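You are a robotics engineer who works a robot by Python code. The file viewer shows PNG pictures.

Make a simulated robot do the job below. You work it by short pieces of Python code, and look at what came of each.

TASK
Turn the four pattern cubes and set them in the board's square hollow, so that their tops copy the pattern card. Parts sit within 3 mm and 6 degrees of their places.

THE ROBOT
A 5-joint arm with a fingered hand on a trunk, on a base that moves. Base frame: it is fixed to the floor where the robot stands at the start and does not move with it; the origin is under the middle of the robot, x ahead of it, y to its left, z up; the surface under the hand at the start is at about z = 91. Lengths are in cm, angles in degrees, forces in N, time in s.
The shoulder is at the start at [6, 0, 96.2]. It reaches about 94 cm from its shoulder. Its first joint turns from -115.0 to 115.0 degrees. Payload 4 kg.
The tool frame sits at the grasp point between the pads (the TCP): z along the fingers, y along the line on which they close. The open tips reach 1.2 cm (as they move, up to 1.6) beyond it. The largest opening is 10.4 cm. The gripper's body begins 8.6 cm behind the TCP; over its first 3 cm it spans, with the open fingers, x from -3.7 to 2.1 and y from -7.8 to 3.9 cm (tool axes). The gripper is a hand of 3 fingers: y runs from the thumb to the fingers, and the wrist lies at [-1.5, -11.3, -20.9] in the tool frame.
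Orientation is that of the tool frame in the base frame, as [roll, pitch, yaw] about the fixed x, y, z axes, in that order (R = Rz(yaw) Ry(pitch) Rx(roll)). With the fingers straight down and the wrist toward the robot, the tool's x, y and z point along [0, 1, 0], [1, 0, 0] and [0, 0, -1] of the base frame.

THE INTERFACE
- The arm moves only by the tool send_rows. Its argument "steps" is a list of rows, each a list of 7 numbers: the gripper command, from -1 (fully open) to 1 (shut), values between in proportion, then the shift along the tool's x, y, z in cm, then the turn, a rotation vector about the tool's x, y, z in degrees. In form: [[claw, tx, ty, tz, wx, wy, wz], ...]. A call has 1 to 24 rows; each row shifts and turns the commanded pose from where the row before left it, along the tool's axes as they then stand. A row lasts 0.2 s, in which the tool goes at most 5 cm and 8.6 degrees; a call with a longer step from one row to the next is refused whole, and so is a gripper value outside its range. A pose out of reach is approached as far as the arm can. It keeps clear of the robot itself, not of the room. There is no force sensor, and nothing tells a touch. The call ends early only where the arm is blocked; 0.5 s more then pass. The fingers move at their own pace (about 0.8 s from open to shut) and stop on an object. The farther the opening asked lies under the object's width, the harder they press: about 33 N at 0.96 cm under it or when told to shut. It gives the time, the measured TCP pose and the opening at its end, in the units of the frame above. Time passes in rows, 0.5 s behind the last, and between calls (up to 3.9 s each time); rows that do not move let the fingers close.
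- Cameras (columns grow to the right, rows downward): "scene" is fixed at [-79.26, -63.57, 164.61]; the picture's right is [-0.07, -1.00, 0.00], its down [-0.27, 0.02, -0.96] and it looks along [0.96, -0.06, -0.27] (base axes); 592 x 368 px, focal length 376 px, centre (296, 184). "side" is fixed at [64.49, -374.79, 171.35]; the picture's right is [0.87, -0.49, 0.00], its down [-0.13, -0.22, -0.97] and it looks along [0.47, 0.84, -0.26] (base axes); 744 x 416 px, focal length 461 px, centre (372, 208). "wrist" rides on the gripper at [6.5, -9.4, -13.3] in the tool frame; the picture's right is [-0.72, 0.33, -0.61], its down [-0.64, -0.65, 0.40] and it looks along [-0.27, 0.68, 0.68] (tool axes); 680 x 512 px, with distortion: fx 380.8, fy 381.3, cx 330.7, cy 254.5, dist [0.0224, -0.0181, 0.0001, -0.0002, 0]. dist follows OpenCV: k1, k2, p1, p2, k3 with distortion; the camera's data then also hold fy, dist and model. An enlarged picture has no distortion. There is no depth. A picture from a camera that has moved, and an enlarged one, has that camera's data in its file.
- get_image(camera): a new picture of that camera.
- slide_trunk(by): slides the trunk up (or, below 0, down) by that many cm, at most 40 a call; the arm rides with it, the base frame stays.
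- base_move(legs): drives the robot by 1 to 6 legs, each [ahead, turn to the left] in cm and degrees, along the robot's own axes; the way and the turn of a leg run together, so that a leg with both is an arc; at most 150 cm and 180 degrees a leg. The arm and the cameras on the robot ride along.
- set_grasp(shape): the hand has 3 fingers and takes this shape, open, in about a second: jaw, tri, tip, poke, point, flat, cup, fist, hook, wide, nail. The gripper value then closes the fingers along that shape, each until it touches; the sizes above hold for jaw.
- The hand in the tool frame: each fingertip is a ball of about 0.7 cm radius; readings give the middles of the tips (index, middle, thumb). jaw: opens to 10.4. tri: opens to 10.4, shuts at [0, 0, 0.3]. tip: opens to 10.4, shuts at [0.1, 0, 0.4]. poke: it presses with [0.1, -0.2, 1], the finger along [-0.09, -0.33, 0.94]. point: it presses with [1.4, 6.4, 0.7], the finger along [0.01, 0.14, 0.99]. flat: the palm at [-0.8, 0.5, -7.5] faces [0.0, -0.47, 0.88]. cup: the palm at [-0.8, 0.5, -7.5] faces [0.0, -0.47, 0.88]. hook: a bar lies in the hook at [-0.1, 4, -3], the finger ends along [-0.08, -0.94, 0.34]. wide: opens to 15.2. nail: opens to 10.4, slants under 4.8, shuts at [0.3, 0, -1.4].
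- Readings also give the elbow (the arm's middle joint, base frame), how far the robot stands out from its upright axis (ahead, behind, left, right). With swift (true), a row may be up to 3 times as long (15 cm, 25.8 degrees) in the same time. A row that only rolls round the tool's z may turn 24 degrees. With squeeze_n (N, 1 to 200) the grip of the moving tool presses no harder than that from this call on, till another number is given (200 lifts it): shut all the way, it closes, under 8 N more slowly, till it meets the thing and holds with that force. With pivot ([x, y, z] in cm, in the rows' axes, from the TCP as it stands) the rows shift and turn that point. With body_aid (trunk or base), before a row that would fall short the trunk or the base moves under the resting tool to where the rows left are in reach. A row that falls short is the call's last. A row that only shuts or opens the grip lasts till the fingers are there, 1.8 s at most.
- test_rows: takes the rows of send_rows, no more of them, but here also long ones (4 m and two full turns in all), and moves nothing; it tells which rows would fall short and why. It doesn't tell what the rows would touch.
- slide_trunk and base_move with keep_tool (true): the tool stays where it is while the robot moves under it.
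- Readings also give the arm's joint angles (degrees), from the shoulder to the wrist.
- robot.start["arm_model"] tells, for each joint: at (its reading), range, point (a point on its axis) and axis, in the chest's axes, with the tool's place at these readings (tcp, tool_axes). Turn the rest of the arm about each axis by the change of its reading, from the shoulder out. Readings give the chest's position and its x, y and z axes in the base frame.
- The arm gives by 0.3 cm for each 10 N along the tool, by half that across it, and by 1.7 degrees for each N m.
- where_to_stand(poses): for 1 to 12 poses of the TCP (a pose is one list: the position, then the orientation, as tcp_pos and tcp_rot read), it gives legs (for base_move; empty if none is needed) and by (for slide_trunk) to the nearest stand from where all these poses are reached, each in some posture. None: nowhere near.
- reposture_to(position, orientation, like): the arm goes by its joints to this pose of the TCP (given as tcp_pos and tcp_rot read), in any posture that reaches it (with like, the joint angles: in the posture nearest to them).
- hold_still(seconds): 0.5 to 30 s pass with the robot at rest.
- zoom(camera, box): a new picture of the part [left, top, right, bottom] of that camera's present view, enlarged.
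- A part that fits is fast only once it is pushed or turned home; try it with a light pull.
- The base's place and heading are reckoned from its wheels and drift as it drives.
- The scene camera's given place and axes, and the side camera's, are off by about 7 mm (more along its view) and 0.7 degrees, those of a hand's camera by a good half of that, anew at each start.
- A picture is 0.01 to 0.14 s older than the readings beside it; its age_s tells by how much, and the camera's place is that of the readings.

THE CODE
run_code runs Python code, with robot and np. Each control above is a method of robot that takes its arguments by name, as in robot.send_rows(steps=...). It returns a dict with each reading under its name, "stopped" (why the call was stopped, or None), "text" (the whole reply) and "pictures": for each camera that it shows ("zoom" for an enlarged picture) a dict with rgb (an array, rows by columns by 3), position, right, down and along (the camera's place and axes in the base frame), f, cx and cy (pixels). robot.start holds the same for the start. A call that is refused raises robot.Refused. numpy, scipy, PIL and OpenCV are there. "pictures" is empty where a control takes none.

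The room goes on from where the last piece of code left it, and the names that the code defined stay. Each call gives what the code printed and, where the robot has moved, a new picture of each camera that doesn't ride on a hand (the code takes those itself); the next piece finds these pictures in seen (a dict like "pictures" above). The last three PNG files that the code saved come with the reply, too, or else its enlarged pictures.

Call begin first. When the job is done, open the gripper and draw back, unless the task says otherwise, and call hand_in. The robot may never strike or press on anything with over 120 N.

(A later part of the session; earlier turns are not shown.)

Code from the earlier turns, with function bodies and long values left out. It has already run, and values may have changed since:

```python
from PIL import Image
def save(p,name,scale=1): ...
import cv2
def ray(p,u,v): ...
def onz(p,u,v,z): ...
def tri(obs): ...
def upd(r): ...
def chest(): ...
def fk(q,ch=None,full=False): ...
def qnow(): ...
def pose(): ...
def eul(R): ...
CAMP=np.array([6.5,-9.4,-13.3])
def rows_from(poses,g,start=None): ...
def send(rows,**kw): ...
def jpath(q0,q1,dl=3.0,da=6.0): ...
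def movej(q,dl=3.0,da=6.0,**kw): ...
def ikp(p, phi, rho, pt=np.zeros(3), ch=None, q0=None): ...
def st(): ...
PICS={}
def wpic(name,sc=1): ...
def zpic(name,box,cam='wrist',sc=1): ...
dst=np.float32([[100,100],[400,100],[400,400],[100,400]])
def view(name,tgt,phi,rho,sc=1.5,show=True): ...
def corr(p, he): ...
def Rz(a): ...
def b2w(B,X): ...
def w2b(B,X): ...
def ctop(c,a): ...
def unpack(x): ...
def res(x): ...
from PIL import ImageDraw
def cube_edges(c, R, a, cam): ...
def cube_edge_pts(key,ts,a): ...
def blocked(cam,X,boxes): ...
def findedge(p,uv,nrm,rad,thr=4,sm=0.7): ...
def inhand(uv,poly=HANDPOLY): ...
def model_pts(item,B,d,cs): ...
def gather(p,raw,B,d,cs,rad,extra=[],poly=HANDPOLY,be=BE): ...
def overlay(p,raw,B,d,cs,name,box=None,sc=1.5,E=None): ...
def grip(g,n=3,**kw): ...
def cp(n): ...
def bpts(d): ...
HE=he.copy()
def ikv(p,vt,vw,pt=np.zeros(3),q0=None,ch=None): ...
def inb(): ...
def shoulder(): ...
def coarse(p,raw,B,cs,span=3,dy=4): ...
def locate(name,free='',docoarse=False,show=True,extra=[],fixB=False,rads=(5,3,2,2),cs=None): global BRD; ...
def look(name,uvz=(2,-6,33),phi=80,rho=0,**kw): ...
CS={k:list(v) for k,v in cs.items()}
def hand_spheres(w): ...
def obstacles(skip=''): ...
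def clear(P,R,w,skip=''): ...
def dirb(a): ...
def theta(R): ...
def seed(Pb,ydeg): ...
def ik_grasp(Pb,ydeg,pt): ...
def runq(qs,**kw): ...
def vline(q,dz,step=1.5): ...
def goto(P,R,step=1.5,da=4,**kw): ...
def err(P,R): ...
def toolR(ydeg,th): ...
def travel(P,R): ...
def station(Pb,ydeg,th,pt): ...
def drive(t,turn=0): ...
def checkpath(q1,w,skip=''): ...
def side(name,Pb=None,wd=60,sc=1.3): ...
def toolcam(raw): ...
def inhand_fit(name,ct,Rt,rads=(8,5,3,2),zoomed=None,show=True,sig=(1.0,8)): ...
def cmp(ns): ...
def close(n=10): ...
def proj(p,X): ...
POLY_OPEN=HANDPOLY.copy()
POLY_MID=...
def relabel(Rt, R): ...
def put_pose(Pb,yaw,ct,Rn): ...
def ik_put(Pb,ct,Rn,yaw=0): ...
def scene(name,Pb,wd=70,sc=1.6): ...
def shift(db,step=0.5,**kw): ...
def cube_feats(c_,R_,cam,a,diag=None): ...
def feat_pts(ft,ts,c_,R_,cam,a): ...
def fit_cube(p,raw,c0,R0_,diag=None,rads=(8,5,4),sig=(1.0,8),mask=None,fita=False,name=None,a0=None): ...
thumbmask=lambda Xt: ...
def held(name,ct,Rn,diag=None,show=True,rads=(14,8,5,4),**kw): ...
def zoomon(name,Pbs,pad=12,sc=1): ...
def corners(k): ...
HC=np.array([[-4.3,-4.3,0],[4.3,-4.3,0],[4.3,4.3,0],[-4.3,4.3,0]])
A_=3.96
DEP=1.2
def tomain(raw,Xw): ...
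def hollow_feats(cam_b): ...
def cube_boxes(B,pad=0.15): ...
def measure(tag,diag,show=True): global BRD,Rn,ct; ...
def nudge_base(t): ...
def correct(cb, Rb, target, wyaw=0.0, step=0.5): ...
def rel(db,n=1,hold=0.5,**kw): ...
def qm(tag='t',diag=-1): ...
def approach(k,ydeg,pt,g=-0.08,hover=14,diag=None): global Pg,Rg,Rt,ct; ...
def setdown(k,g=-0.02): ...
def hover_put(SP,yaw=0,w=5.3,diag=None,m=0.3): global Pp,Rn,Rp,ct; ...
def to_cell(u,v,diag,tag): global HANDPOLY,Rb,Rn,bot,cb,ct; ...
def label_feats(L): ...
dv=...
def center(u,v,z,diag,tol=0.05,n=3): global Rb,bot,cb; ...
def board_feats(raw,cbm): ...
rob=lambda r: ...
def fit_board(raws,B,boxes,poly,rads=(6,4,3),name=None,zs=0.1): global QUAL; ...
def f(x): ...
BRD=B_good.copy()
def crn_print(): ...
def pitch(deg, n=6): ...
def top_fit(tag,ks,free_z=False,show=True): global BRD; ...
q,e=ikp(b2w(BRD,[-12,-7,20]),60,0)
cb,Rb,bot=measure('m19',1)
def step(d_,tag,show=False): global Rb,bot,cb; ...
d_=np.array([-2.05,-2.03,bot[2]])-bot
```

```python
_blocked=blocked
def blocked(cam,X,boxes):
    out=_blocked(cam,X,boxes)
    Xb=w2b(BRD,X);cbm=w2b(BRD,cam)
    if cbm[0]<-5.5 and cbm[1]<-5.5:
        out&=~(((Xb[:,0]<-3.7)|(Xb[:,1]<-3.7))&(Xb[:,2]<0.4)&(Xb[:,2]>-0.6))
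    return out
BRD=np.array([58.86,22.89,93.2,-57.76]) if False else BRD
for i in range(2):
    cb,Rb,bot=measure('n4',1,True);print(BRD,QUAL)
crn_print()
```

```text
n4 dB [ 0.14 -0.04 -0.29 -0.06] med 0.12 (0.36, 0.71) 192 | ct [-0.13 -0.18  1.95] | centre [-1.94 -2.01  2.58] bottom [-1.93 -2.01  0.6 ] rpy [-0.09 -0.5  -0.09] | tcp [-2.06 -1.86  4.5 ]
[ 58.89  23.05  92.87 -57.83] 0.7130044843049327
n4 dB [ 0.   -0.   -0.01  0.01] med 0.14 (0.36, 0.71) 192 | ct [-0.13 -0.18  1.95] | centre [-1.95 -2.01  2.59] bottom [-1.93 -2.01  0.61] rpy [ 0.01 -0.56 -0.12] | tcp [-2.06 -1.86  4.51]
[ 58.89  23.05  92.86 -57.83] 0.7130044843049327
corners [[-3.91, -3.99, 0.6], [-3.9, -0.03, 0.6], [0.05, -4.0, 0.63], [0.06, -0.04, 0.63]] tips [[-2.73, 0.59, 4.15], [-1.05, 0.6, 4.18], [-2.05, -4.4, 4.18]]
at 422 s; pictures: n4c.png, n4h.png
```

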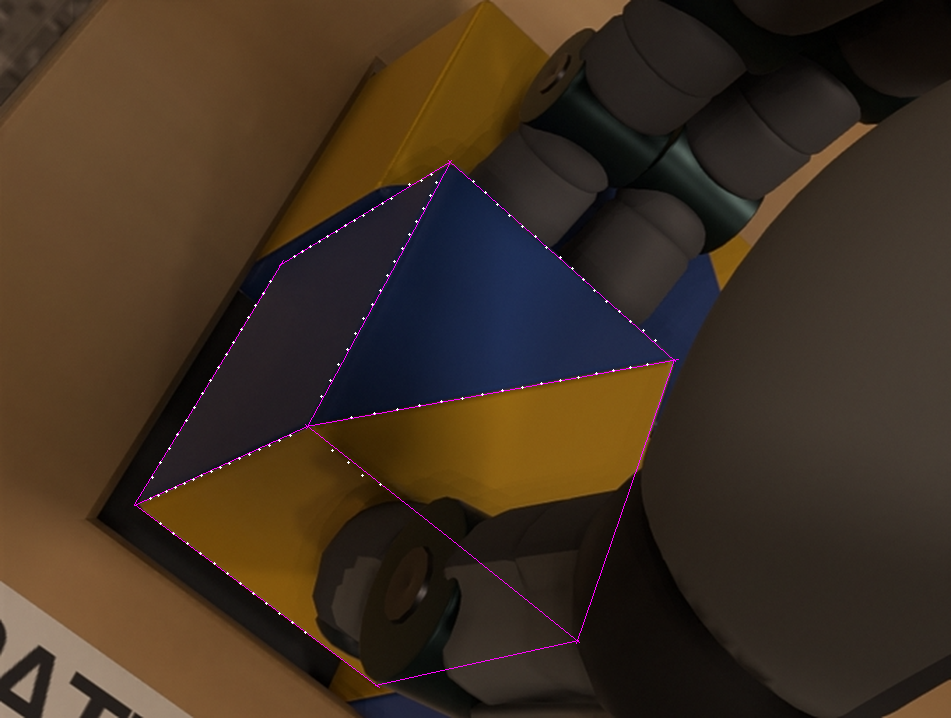

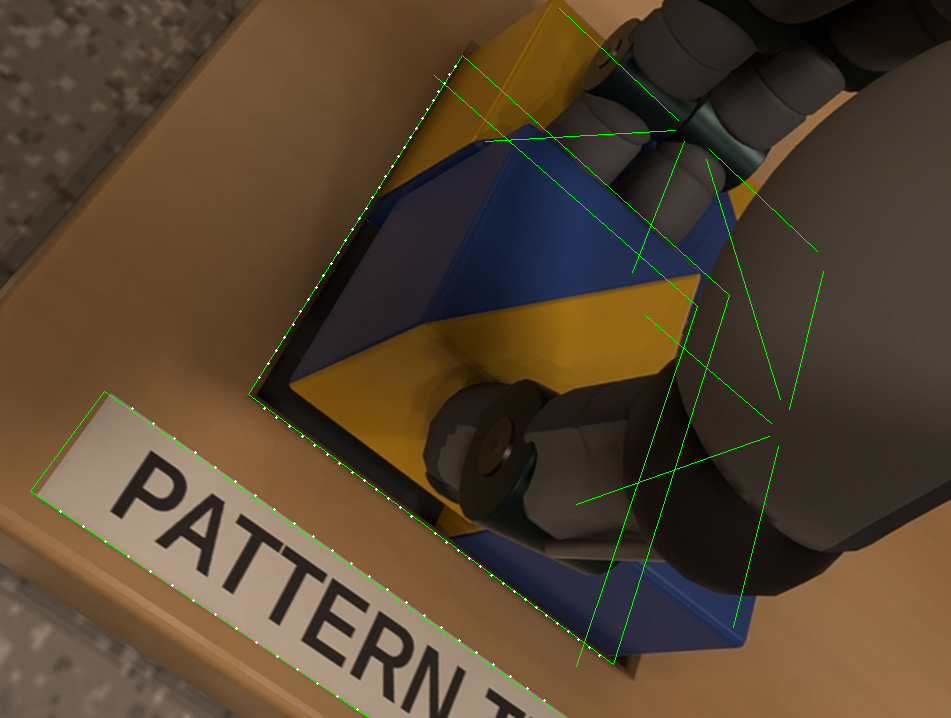

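```python
_hf=hollow_feats
def hollow_feats(cam_b):
    F=_hf(cam_b);h=4.26
    if cam_b[0]<-5.5: F.append(((np.array([-h,-4.1,0]),np.array([-h,4.1,0])),0.6))
    if cam_b[1]<-5.5: F.append(((np.array([-4.1,-h,0]),np.array([4.1,-h,0])),0.6))
    return F
_fb=fit_board
def fit_board(raws,B,boxes,poly,rads=(3,2,2),name=None,zs=0.1):
    best=None
    for o in([0,0],[0.035,0],[0,0.035],[0.035,0.035]):
        r=_fb(raws,np.array(B)+[o[0],o[1],0,0],boxes,poly,rads,None,zs)
        if best is None or QUAL>best[0]:best=(QUAL,o)
    return _fb(raws,np.array(B)+[best[1][0],best[1][1],0,0],boxes,poly,rads,name,zs)
BRD=np.array([58.8,23.0,93.22,-57.77])
cb,Rb,bot=measure('n4',1,True);print(BRD,QUAL);crn_print()
```

```text
n4 dB [ 0.01 -0.   -0.05  0.09] med 0.14 (0.19, 0.93) 263 | ct [-0.13 -0.18  1.95] | centre [-1.97 -1.93  2.26] bottom [-1.95 -1.94  0.28] rpy [-0.09 -0.51 -0.26] | tcp [-2.07 -1.76  4.2 ]
[ 58.81  23.    93.17 -57.68] 0.9323843416370107
corners [[-3.94, -3.91, 0.26], [-3.92, 0.05, 0.26], [0.02, -3.93, 0.3], [0.04, 0.03, 0.29]] tips [[-2.75, 0.67, 3.81], [-1.07, 0.68, 3.84], [-2.07, -4.32, 3.85]]
at 422 s; pictures: n4c.png, n4h.png
```

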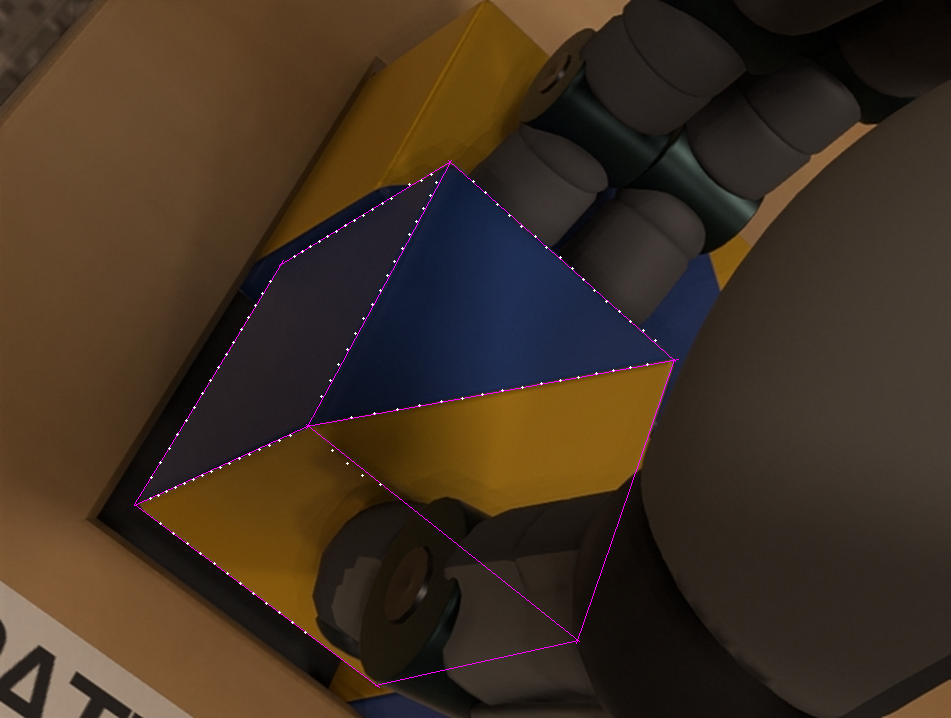

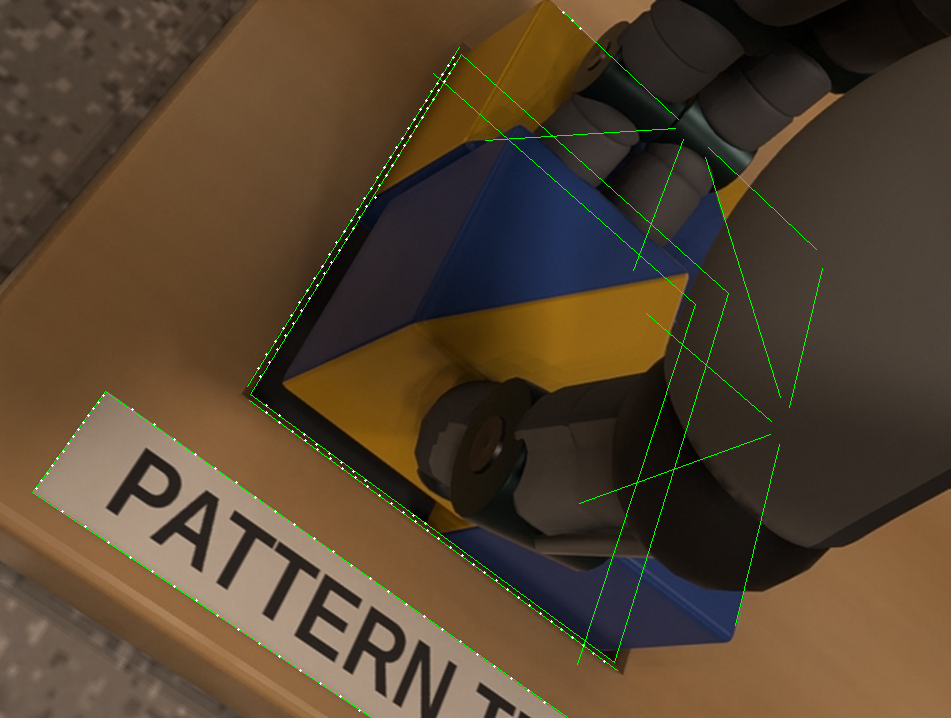

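```python
step([0,0,-0.26],'n5',False);crn_print()
assert -2.1<bot[0]<-1.88 and -2.08<bot[1]<-1.85 and np.abs(eul(Rb)).max()<1.5
_=side('sd0',[-2,0,3],24)
grip(0.1,2);upd(robot.hold_still(seconds=1));st()
wpic('r2',1.5);_=side('sd',[-2,0,3],24)
```

```text
n5 dB [-0.01 -0.03 -0.01 -0.05] med 0.13 (0.2, 0.94) 258 | ct [-0.15 -0.2   1.91] | centre [-1.96 -1.93  2.08] bottom [-1.93 -1.92  0.1 ] rpy [ 0.31 -1.02  0.73] | tcp [-2.16 -1.75  4.07]
corners [[-3.88, -3.92, 0.05], [-3.93, 0.04, 0.07], [0.08, -3.87, 0.12], [0.03, 0.09, 0.14]] tips [[-2.92, 0.66, 3.55], [-1.03, 0.73, 3.67], [-2.09, -4.29, 3.63]]
t 424.8 tcp [56.16, 23.87, 97.25] [-180.0, 1.6, 123.1] q [-87.5  38.2 123.8 -19.   -2.6] w 4.54 chest [11.07, 2.03, 126.36] base [11.08, 1.92, -56.5]
at 425 s; pictures: scene, side, sd0.png, r2.png, sd.png
```

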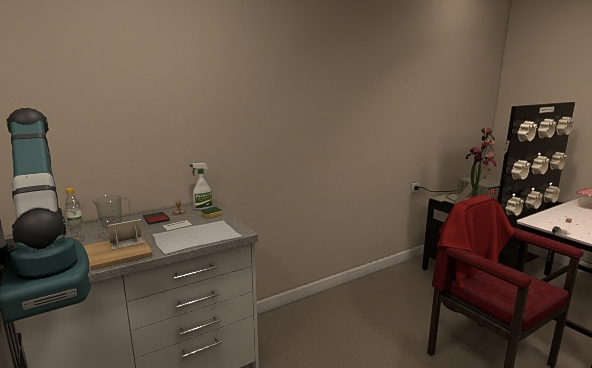

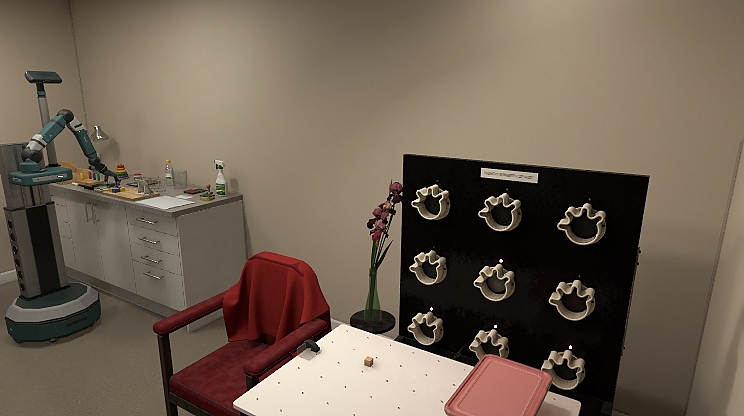

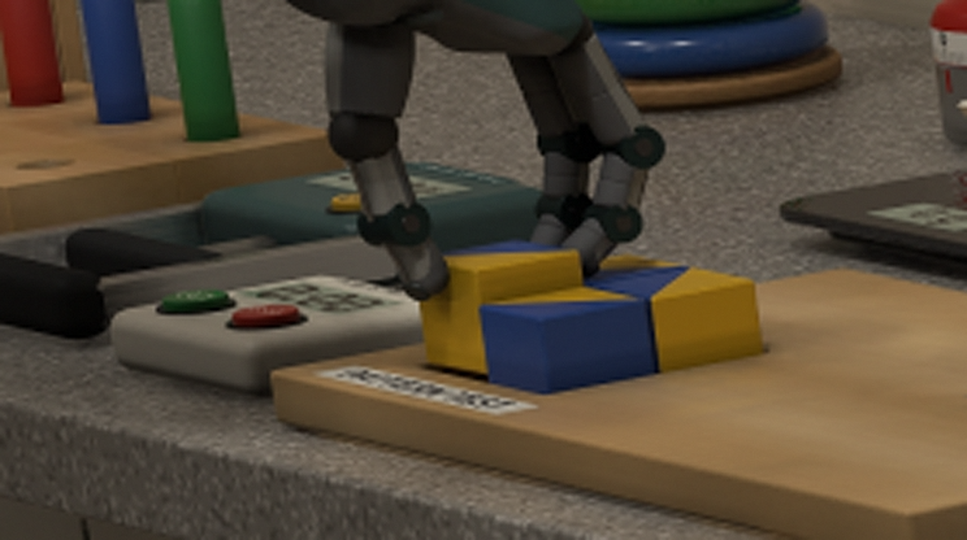

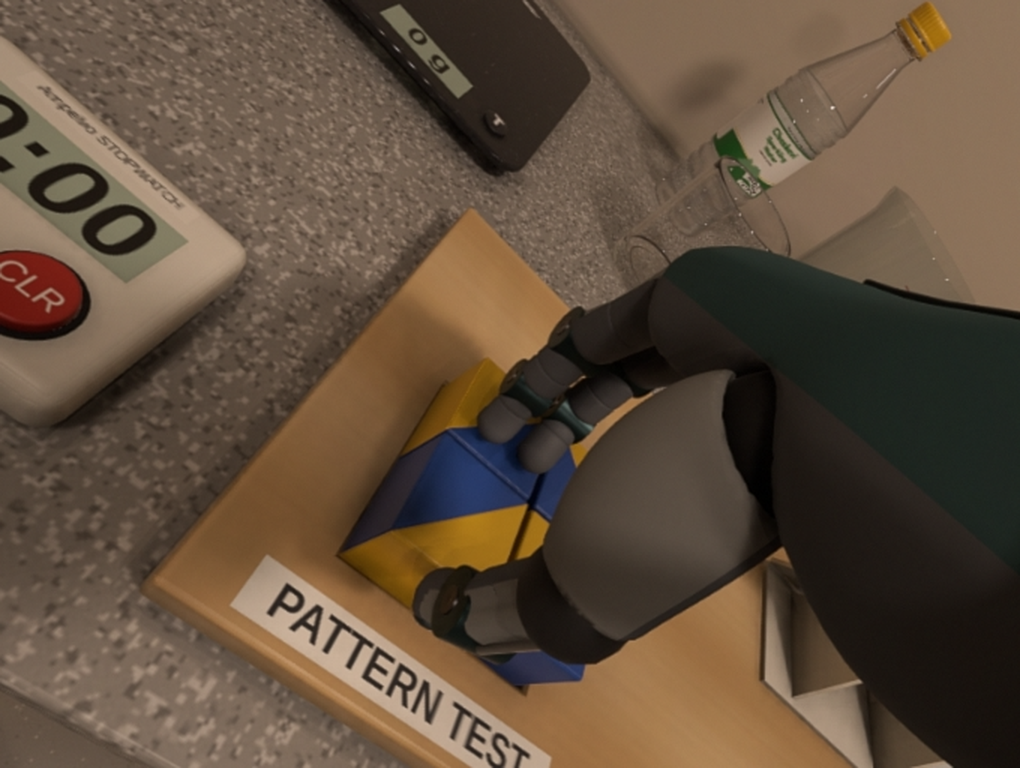

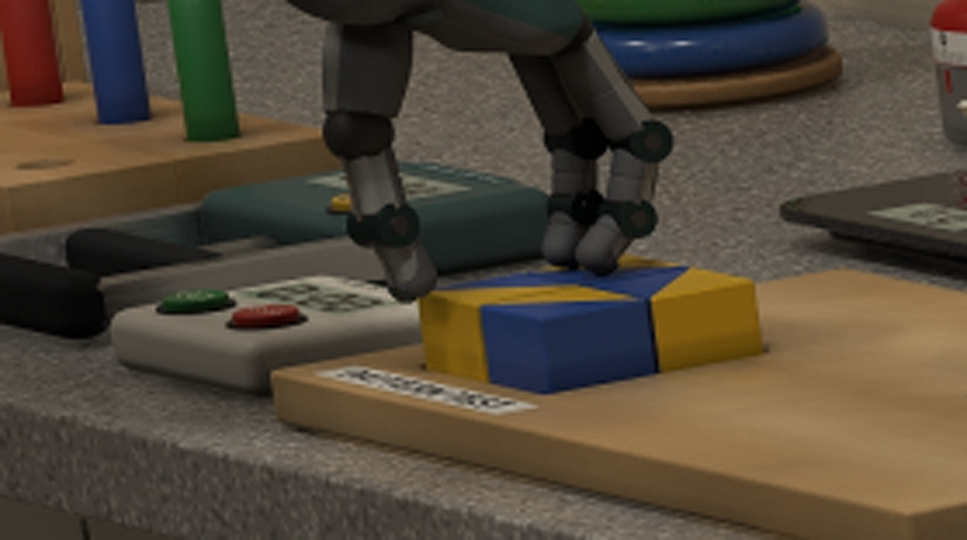

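```python
rel([0,0,3],4,0);rel([0,-2,10],5,0)
CS['B']=[-2.0,-2.0,0,-DEP];HANDPOLY=POLY_MID
hollow_feats=_hf;blocked=_blocked;fit_board=_fb
look('l24',(0,-3,31),82,0,show=False)
top_fit('t2','CDAB')
top_fit('t3','CDAB',free_z=True,show=False)
p=corr(PICS['t3'],HE)
src=proj(p,b2w(BRD,[[-4.1,4.1,2.76],[4.1,4.1,2.76],[4.1,-4.1,2.76],[-4.1,-4.1,2.76]])).astype(np.float32)
a=cv2.warpPerspective(PICS['t3']['rgb'],cv2.getPerspectiveTransform(src,dst),(500,560))
b=np.zeros_like(a);b[:450]=np.array(Image.open('card.png').convert('RGB'))
Image.fromarray(np.hstack([b,a])).save('final_cmp.png')
```

```text
l24 B [ 58.76  23.24  93.2  -57.76] dB [-0.05  0.27  0.04 -0.03] dv [ 0.01 -0.   -0.02  0.08  0.01  0.03] med 0.12 n 127 {}
t2 board [ 58.71  23.17  93.18 -57.79] (0.15, 0.99) 251
C [-2.11  2.15  0.78] [ 0.    0.   -0.01] (0.12, 55)
D [2.11 2.15 0.78] [ 0.   -0.    0.05] (0.04, 55)
A [ 2.14 -1.97  0.78] [-0.   -0.   -0.12] (0.22, 71)
B [-2.06 -2.18  0.78] [ 0.   -0.    0.11] (0.04, 39)
t3 board [ 58.71  23.17  93.18 -57.79] (0.15, 0.99) 251
C [-2.1   2.14  0.86] [-0.   -0.   -0.04] (0.08, 55)
D [2.11 2.14 0.8 ] [ 0.   -0.    0.04] (0.04, 55)
A [ 1.93 -2.13  2.26] [-0.   -0.   -0.07] (0.18, 87)
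B [-2.1  -1.94  0.55] [-0.   -0.    0.18] (0.09, 71)
at 429 s; pictures: scene, side, t2.png, t3.png, final_cmp.png
```

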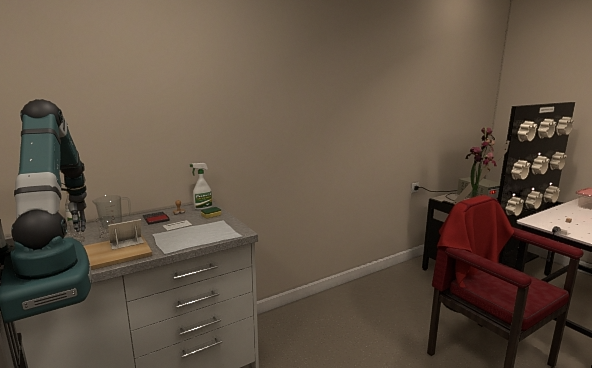

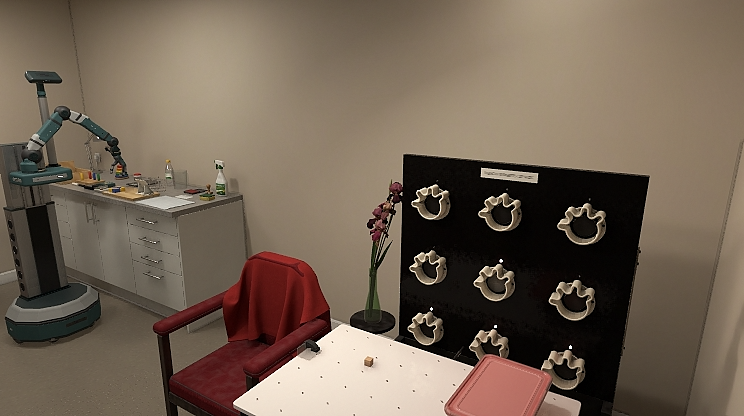

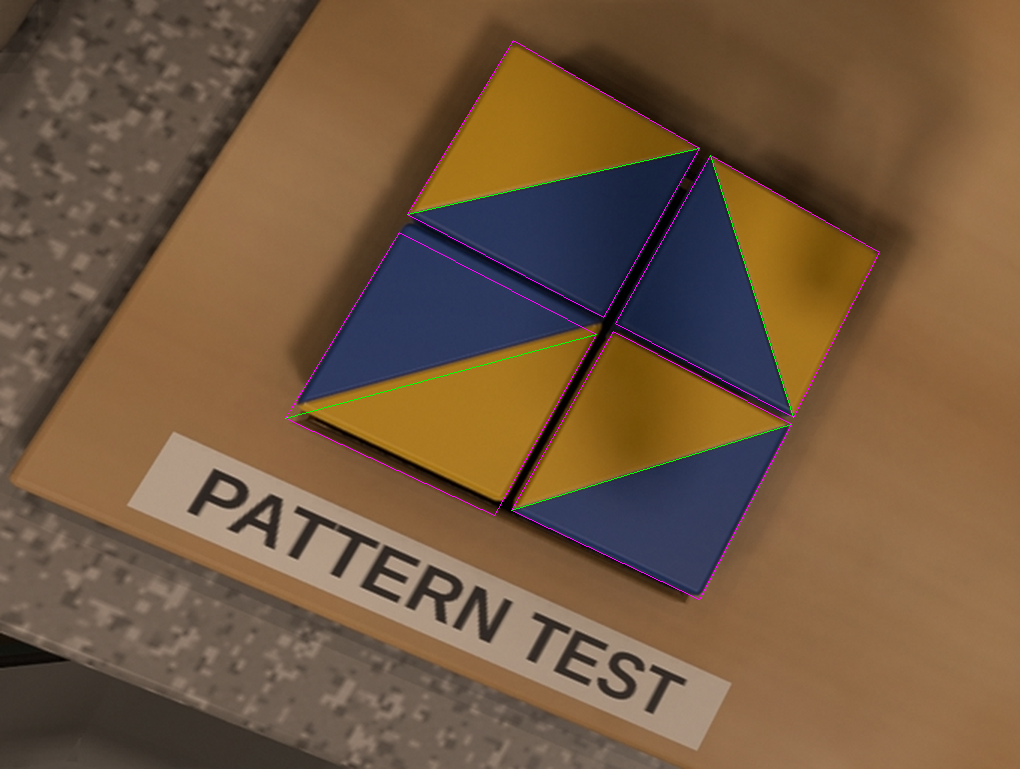

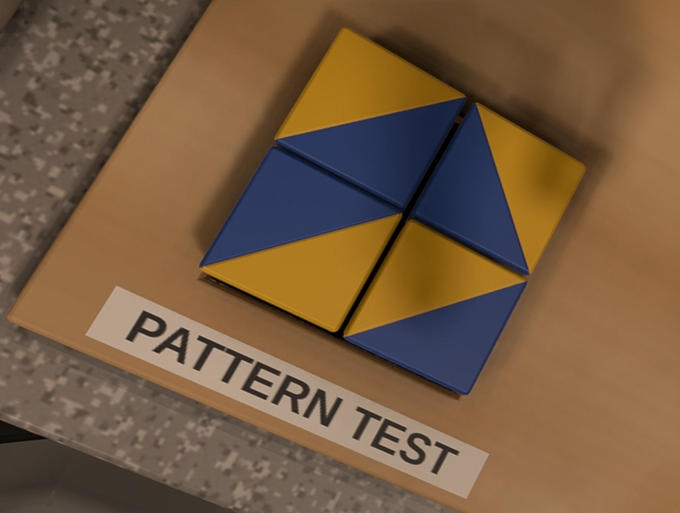

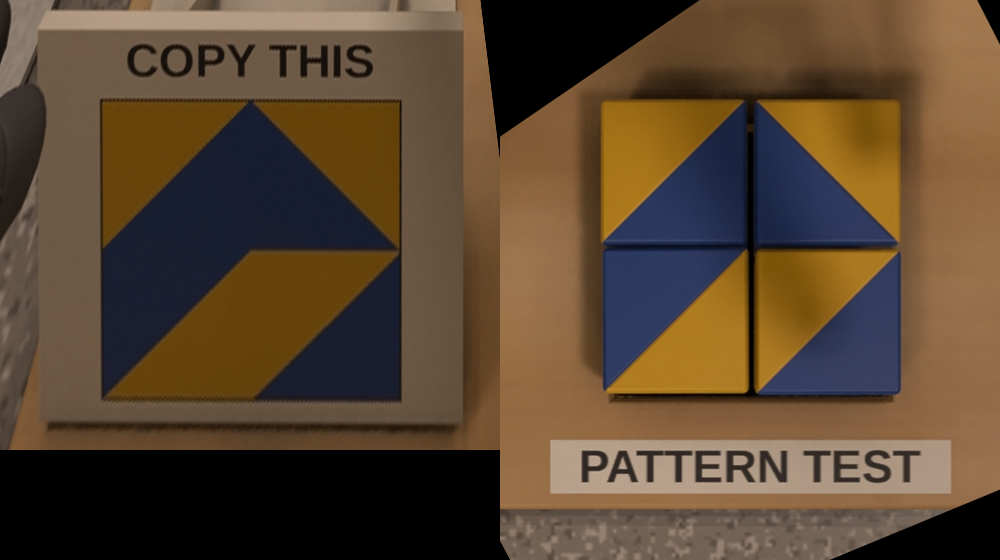

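```python
grip(-1.0,1)
q,e=ikp(b2w(BRD,[-8,-17,21]),50,0,CAMP);P,R=fk(q);print(q,e,w2b(BRD,P),checkpath(q,10.4))
q,e=ikp(b2w(BRD,[-3,-14,16]),45,0);P,R=fk(q);print(q,e,w2b(BRD,P),checkpath(q,10.4))
assert e<0.05 and not checkpath(q,10.4)
movej(q);upd(robot.hold_still(seconds=2))
CS['A']=[2.13,-1.97,0,-DEP];CS['B']=[-2.06,-1.96,0,-DEP]
HANDPOLY=POLY_OPEN;wpic('f1');dv=locate('f1',show=False)
rh=zoomon('f2',np.vstack([HC,HC+[0,0,2.8]]),pad=10);p=corr(rh,HE+dv)
sc=1.5;im=Image.fromarray(rh['rgb']);im=im.resize((int(im.width*sc),int(im.height*sc)),Image.LANCZOS);dr=ImageDraw.Draw(im)
for k in CS:
    T=ctop(CS[k],A_)-[0,0,DEP];dr.line([((u+.5)*sc,(v+.5)*sc) for u,v in proj(p,b2w(BRD,np.vstack([T,T[:1]])))],fill=(255,0,255))
im.save('f2.png')
q,e=ikp(b2w(BRD,[2,-16,28]),55,0);print(q,e);movej(q);upd(robot.hold_still(seconds=1));st();inb()
_=side('sd',[0,0,2],24);zpic('wide',[60,120,200,220],'side',1.3);
```

```text
[-86.15  27.07 137.52 -24.6    0.  ] 9.7160503291167e-12 [-1.06 -7.21  8.21] {'D': (3.95, 'index')}
[-88.85   8.61 147.   -20.61   0.  ] 3.52763823624906 [ -3.14 -10.49  16.29] {}
Traceback (most recent call last):
  File "code73", line 5, in <module>
    assert e<0.05 and not checkpath(q,10.4)
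           ^^^^^^^^^^^^^^^^^^^^^^^^^^^^^^^^
AssertionError
at 430 s; pictures: scene, side
```

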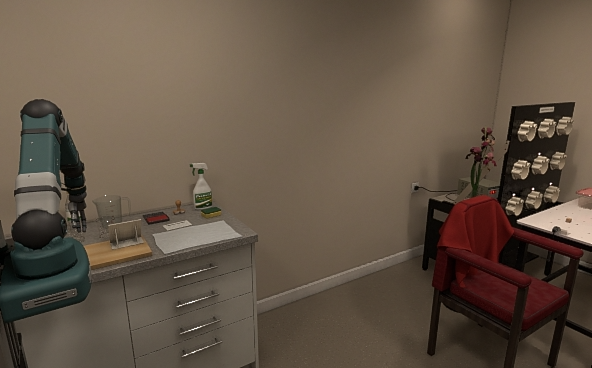

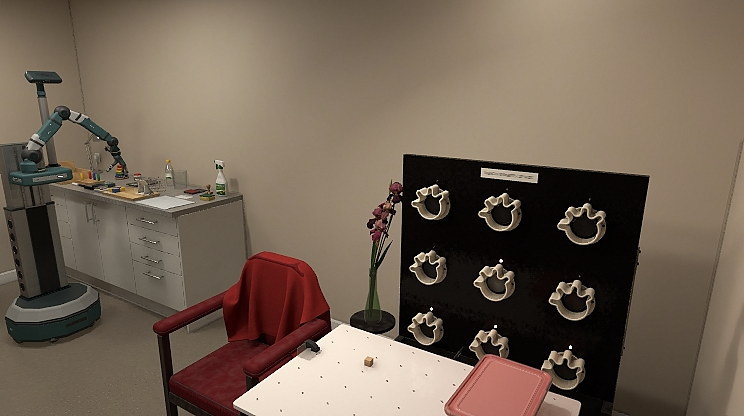

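```python
q,e=ikp(b2w(BRD,[3,-11,13]),60,0);P,R=fk(q);print(q,e,w2b(BRD,P),checkpath(q,10.4))
assert e<0.05 and not checkpath(q,10.4)
movej(q);upd(robot.hold_still(seconds=2))
CS['A']=[2.13,-1.97,0,-DEP];CS['B']=[-2.06,-1.96,0,-DEP]
HANDPOLY=POLY_OPEN;wpic('f1');dv=locate('f1',show=False)
rh=zoomon('f2',np.vstack([HC,HC+[0,0,2.8]]),pad=10);p=corr(rh,HE+dv)
sc=1.5;im=Image.fromarray(rh['rgb']);im=im.resize((int(im.width*sc),int(im.height*sc)),Image.LANCZOS);dr=ImageDraw.Draw(im)
for k in CS:
    T=ctop(CS[k],A_)-[0,0,DEP];dr.line([((u+.5)*sc,(v+.5)*sc) for u,v in proj(p,b2w(BRD,np.vstack([T,T[:1]])))],fill=(255,0,255))
im.save('f2.png')
q,e=ikp(b2w(BRD,[12,-14,28]),60,0);print(q,e);assert e<0.05 and not checkpath(q,10.4);movej(q);upd(robot.hold_still(seconds=1));st();inb()
_=side('sd',[0,0,2],24);zpic('wide',[60,120,200,220],'side',1.3);
```

```text
[-80.2   15.08 137.74  -2.81   0.  ] 1.091700991850747e-13 [  3. -11.  13.] {}
f1 B [ 58.75  23.01  93.25 -57.83] dB [ 0.04 -0.17  0.08 -0.04] dv [-0.02  0.01  0.02  0.01 -0.03  0.02] med 0.11 n 135 {}
[-66.44  -6.65 131.34  25.3    0.  ] 1.306784346087553e-11
t 437.0 tcp [52.97, 5.26, 121.2] [-173.2, -0.1, 99.7] q [-66.4  -7.  132.1  24.8   0.2] w 10.29 chest [11.06, 2.03, 126.36] base [11.08, 1.92, -56.5]
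base in board [ -7.53 -51.58] heading 1.33 shoulder [ -1.63 -51.39  33.11] tcp [ 11.95 -14.34  27.95]
at 437 s; pictures: scene, side, f2.png, sd.png, wide.png
```

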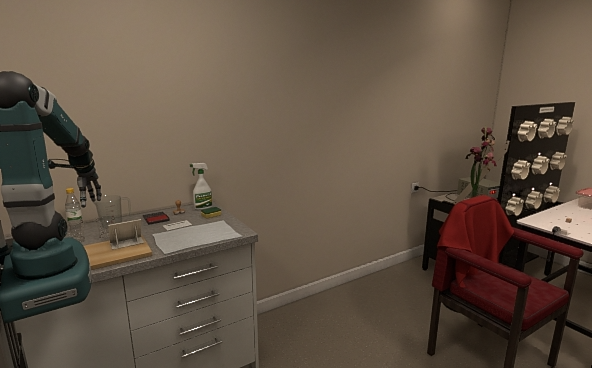

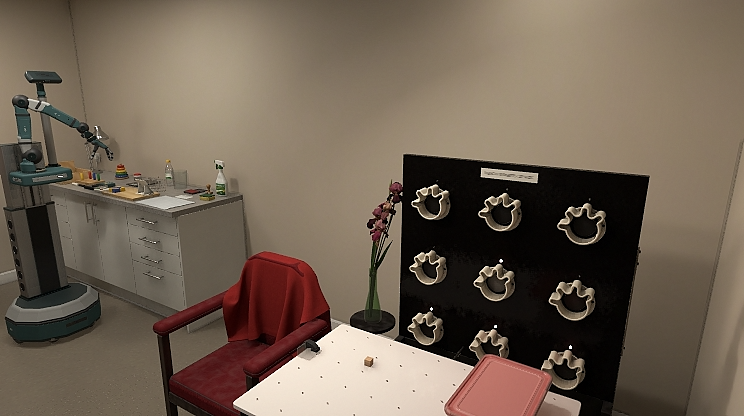

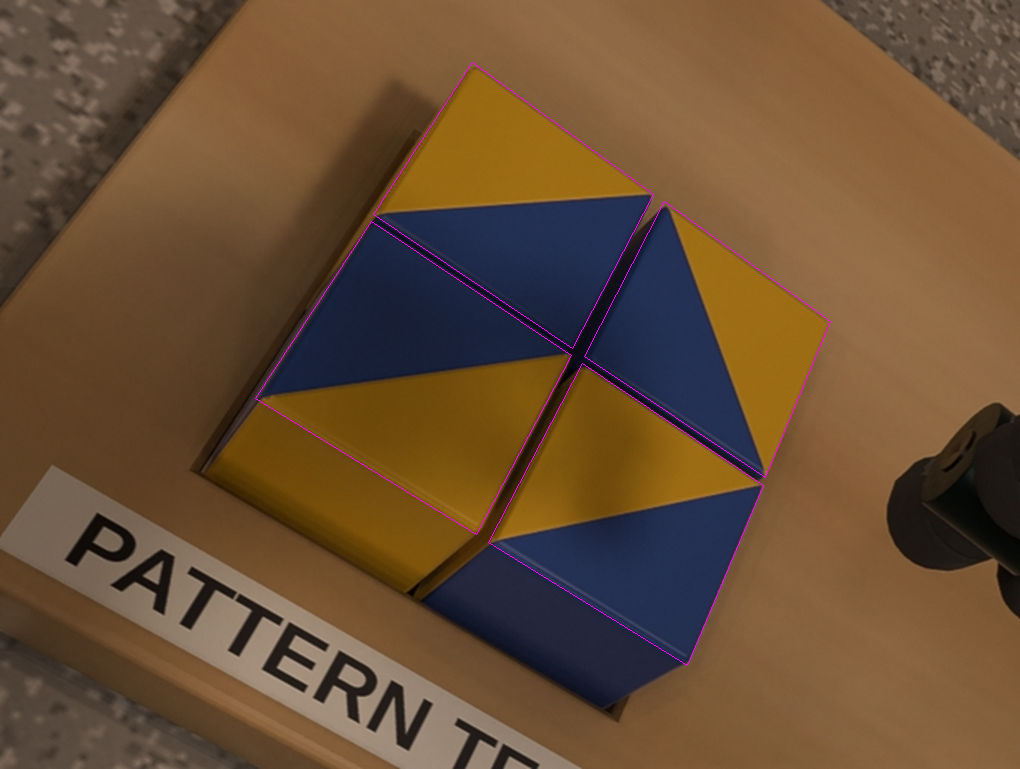

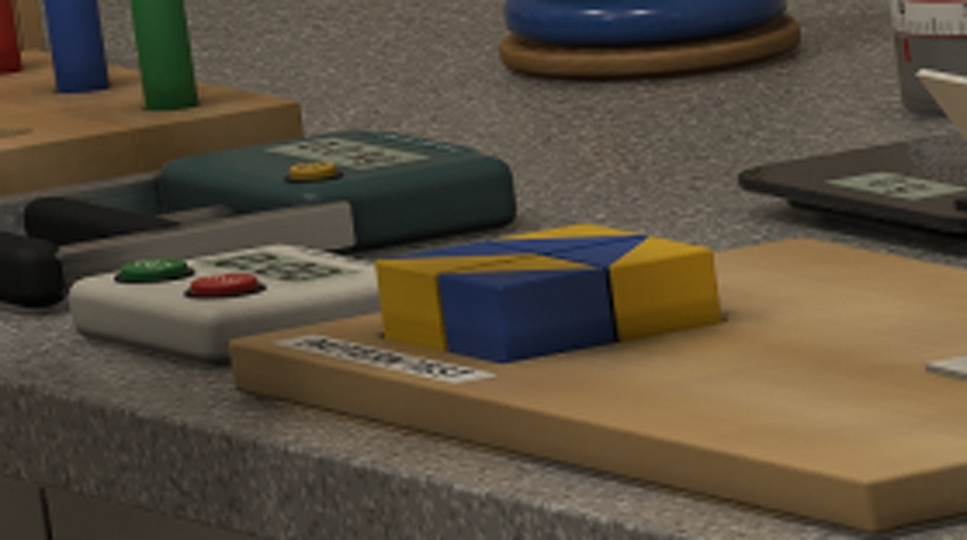

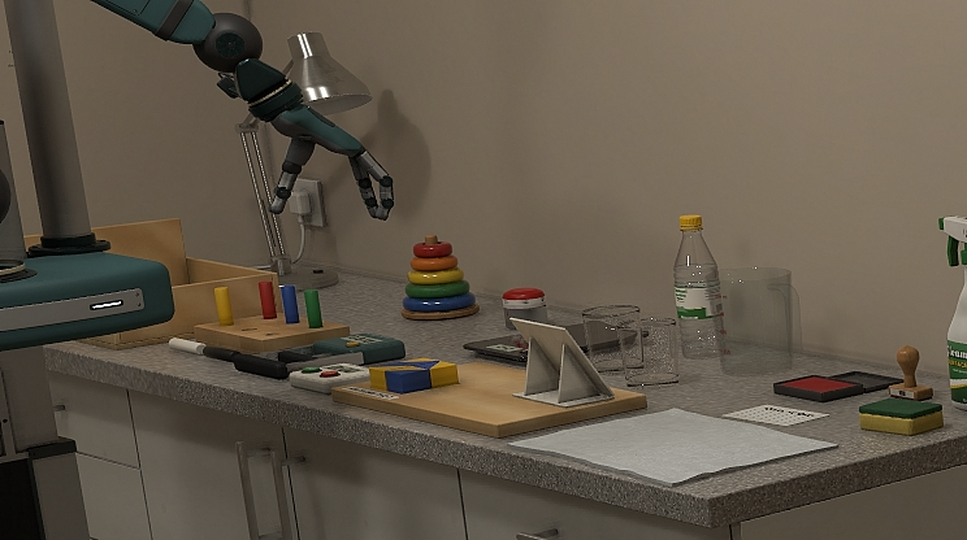

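Request:
hand_in()

```text
Handed in.
```

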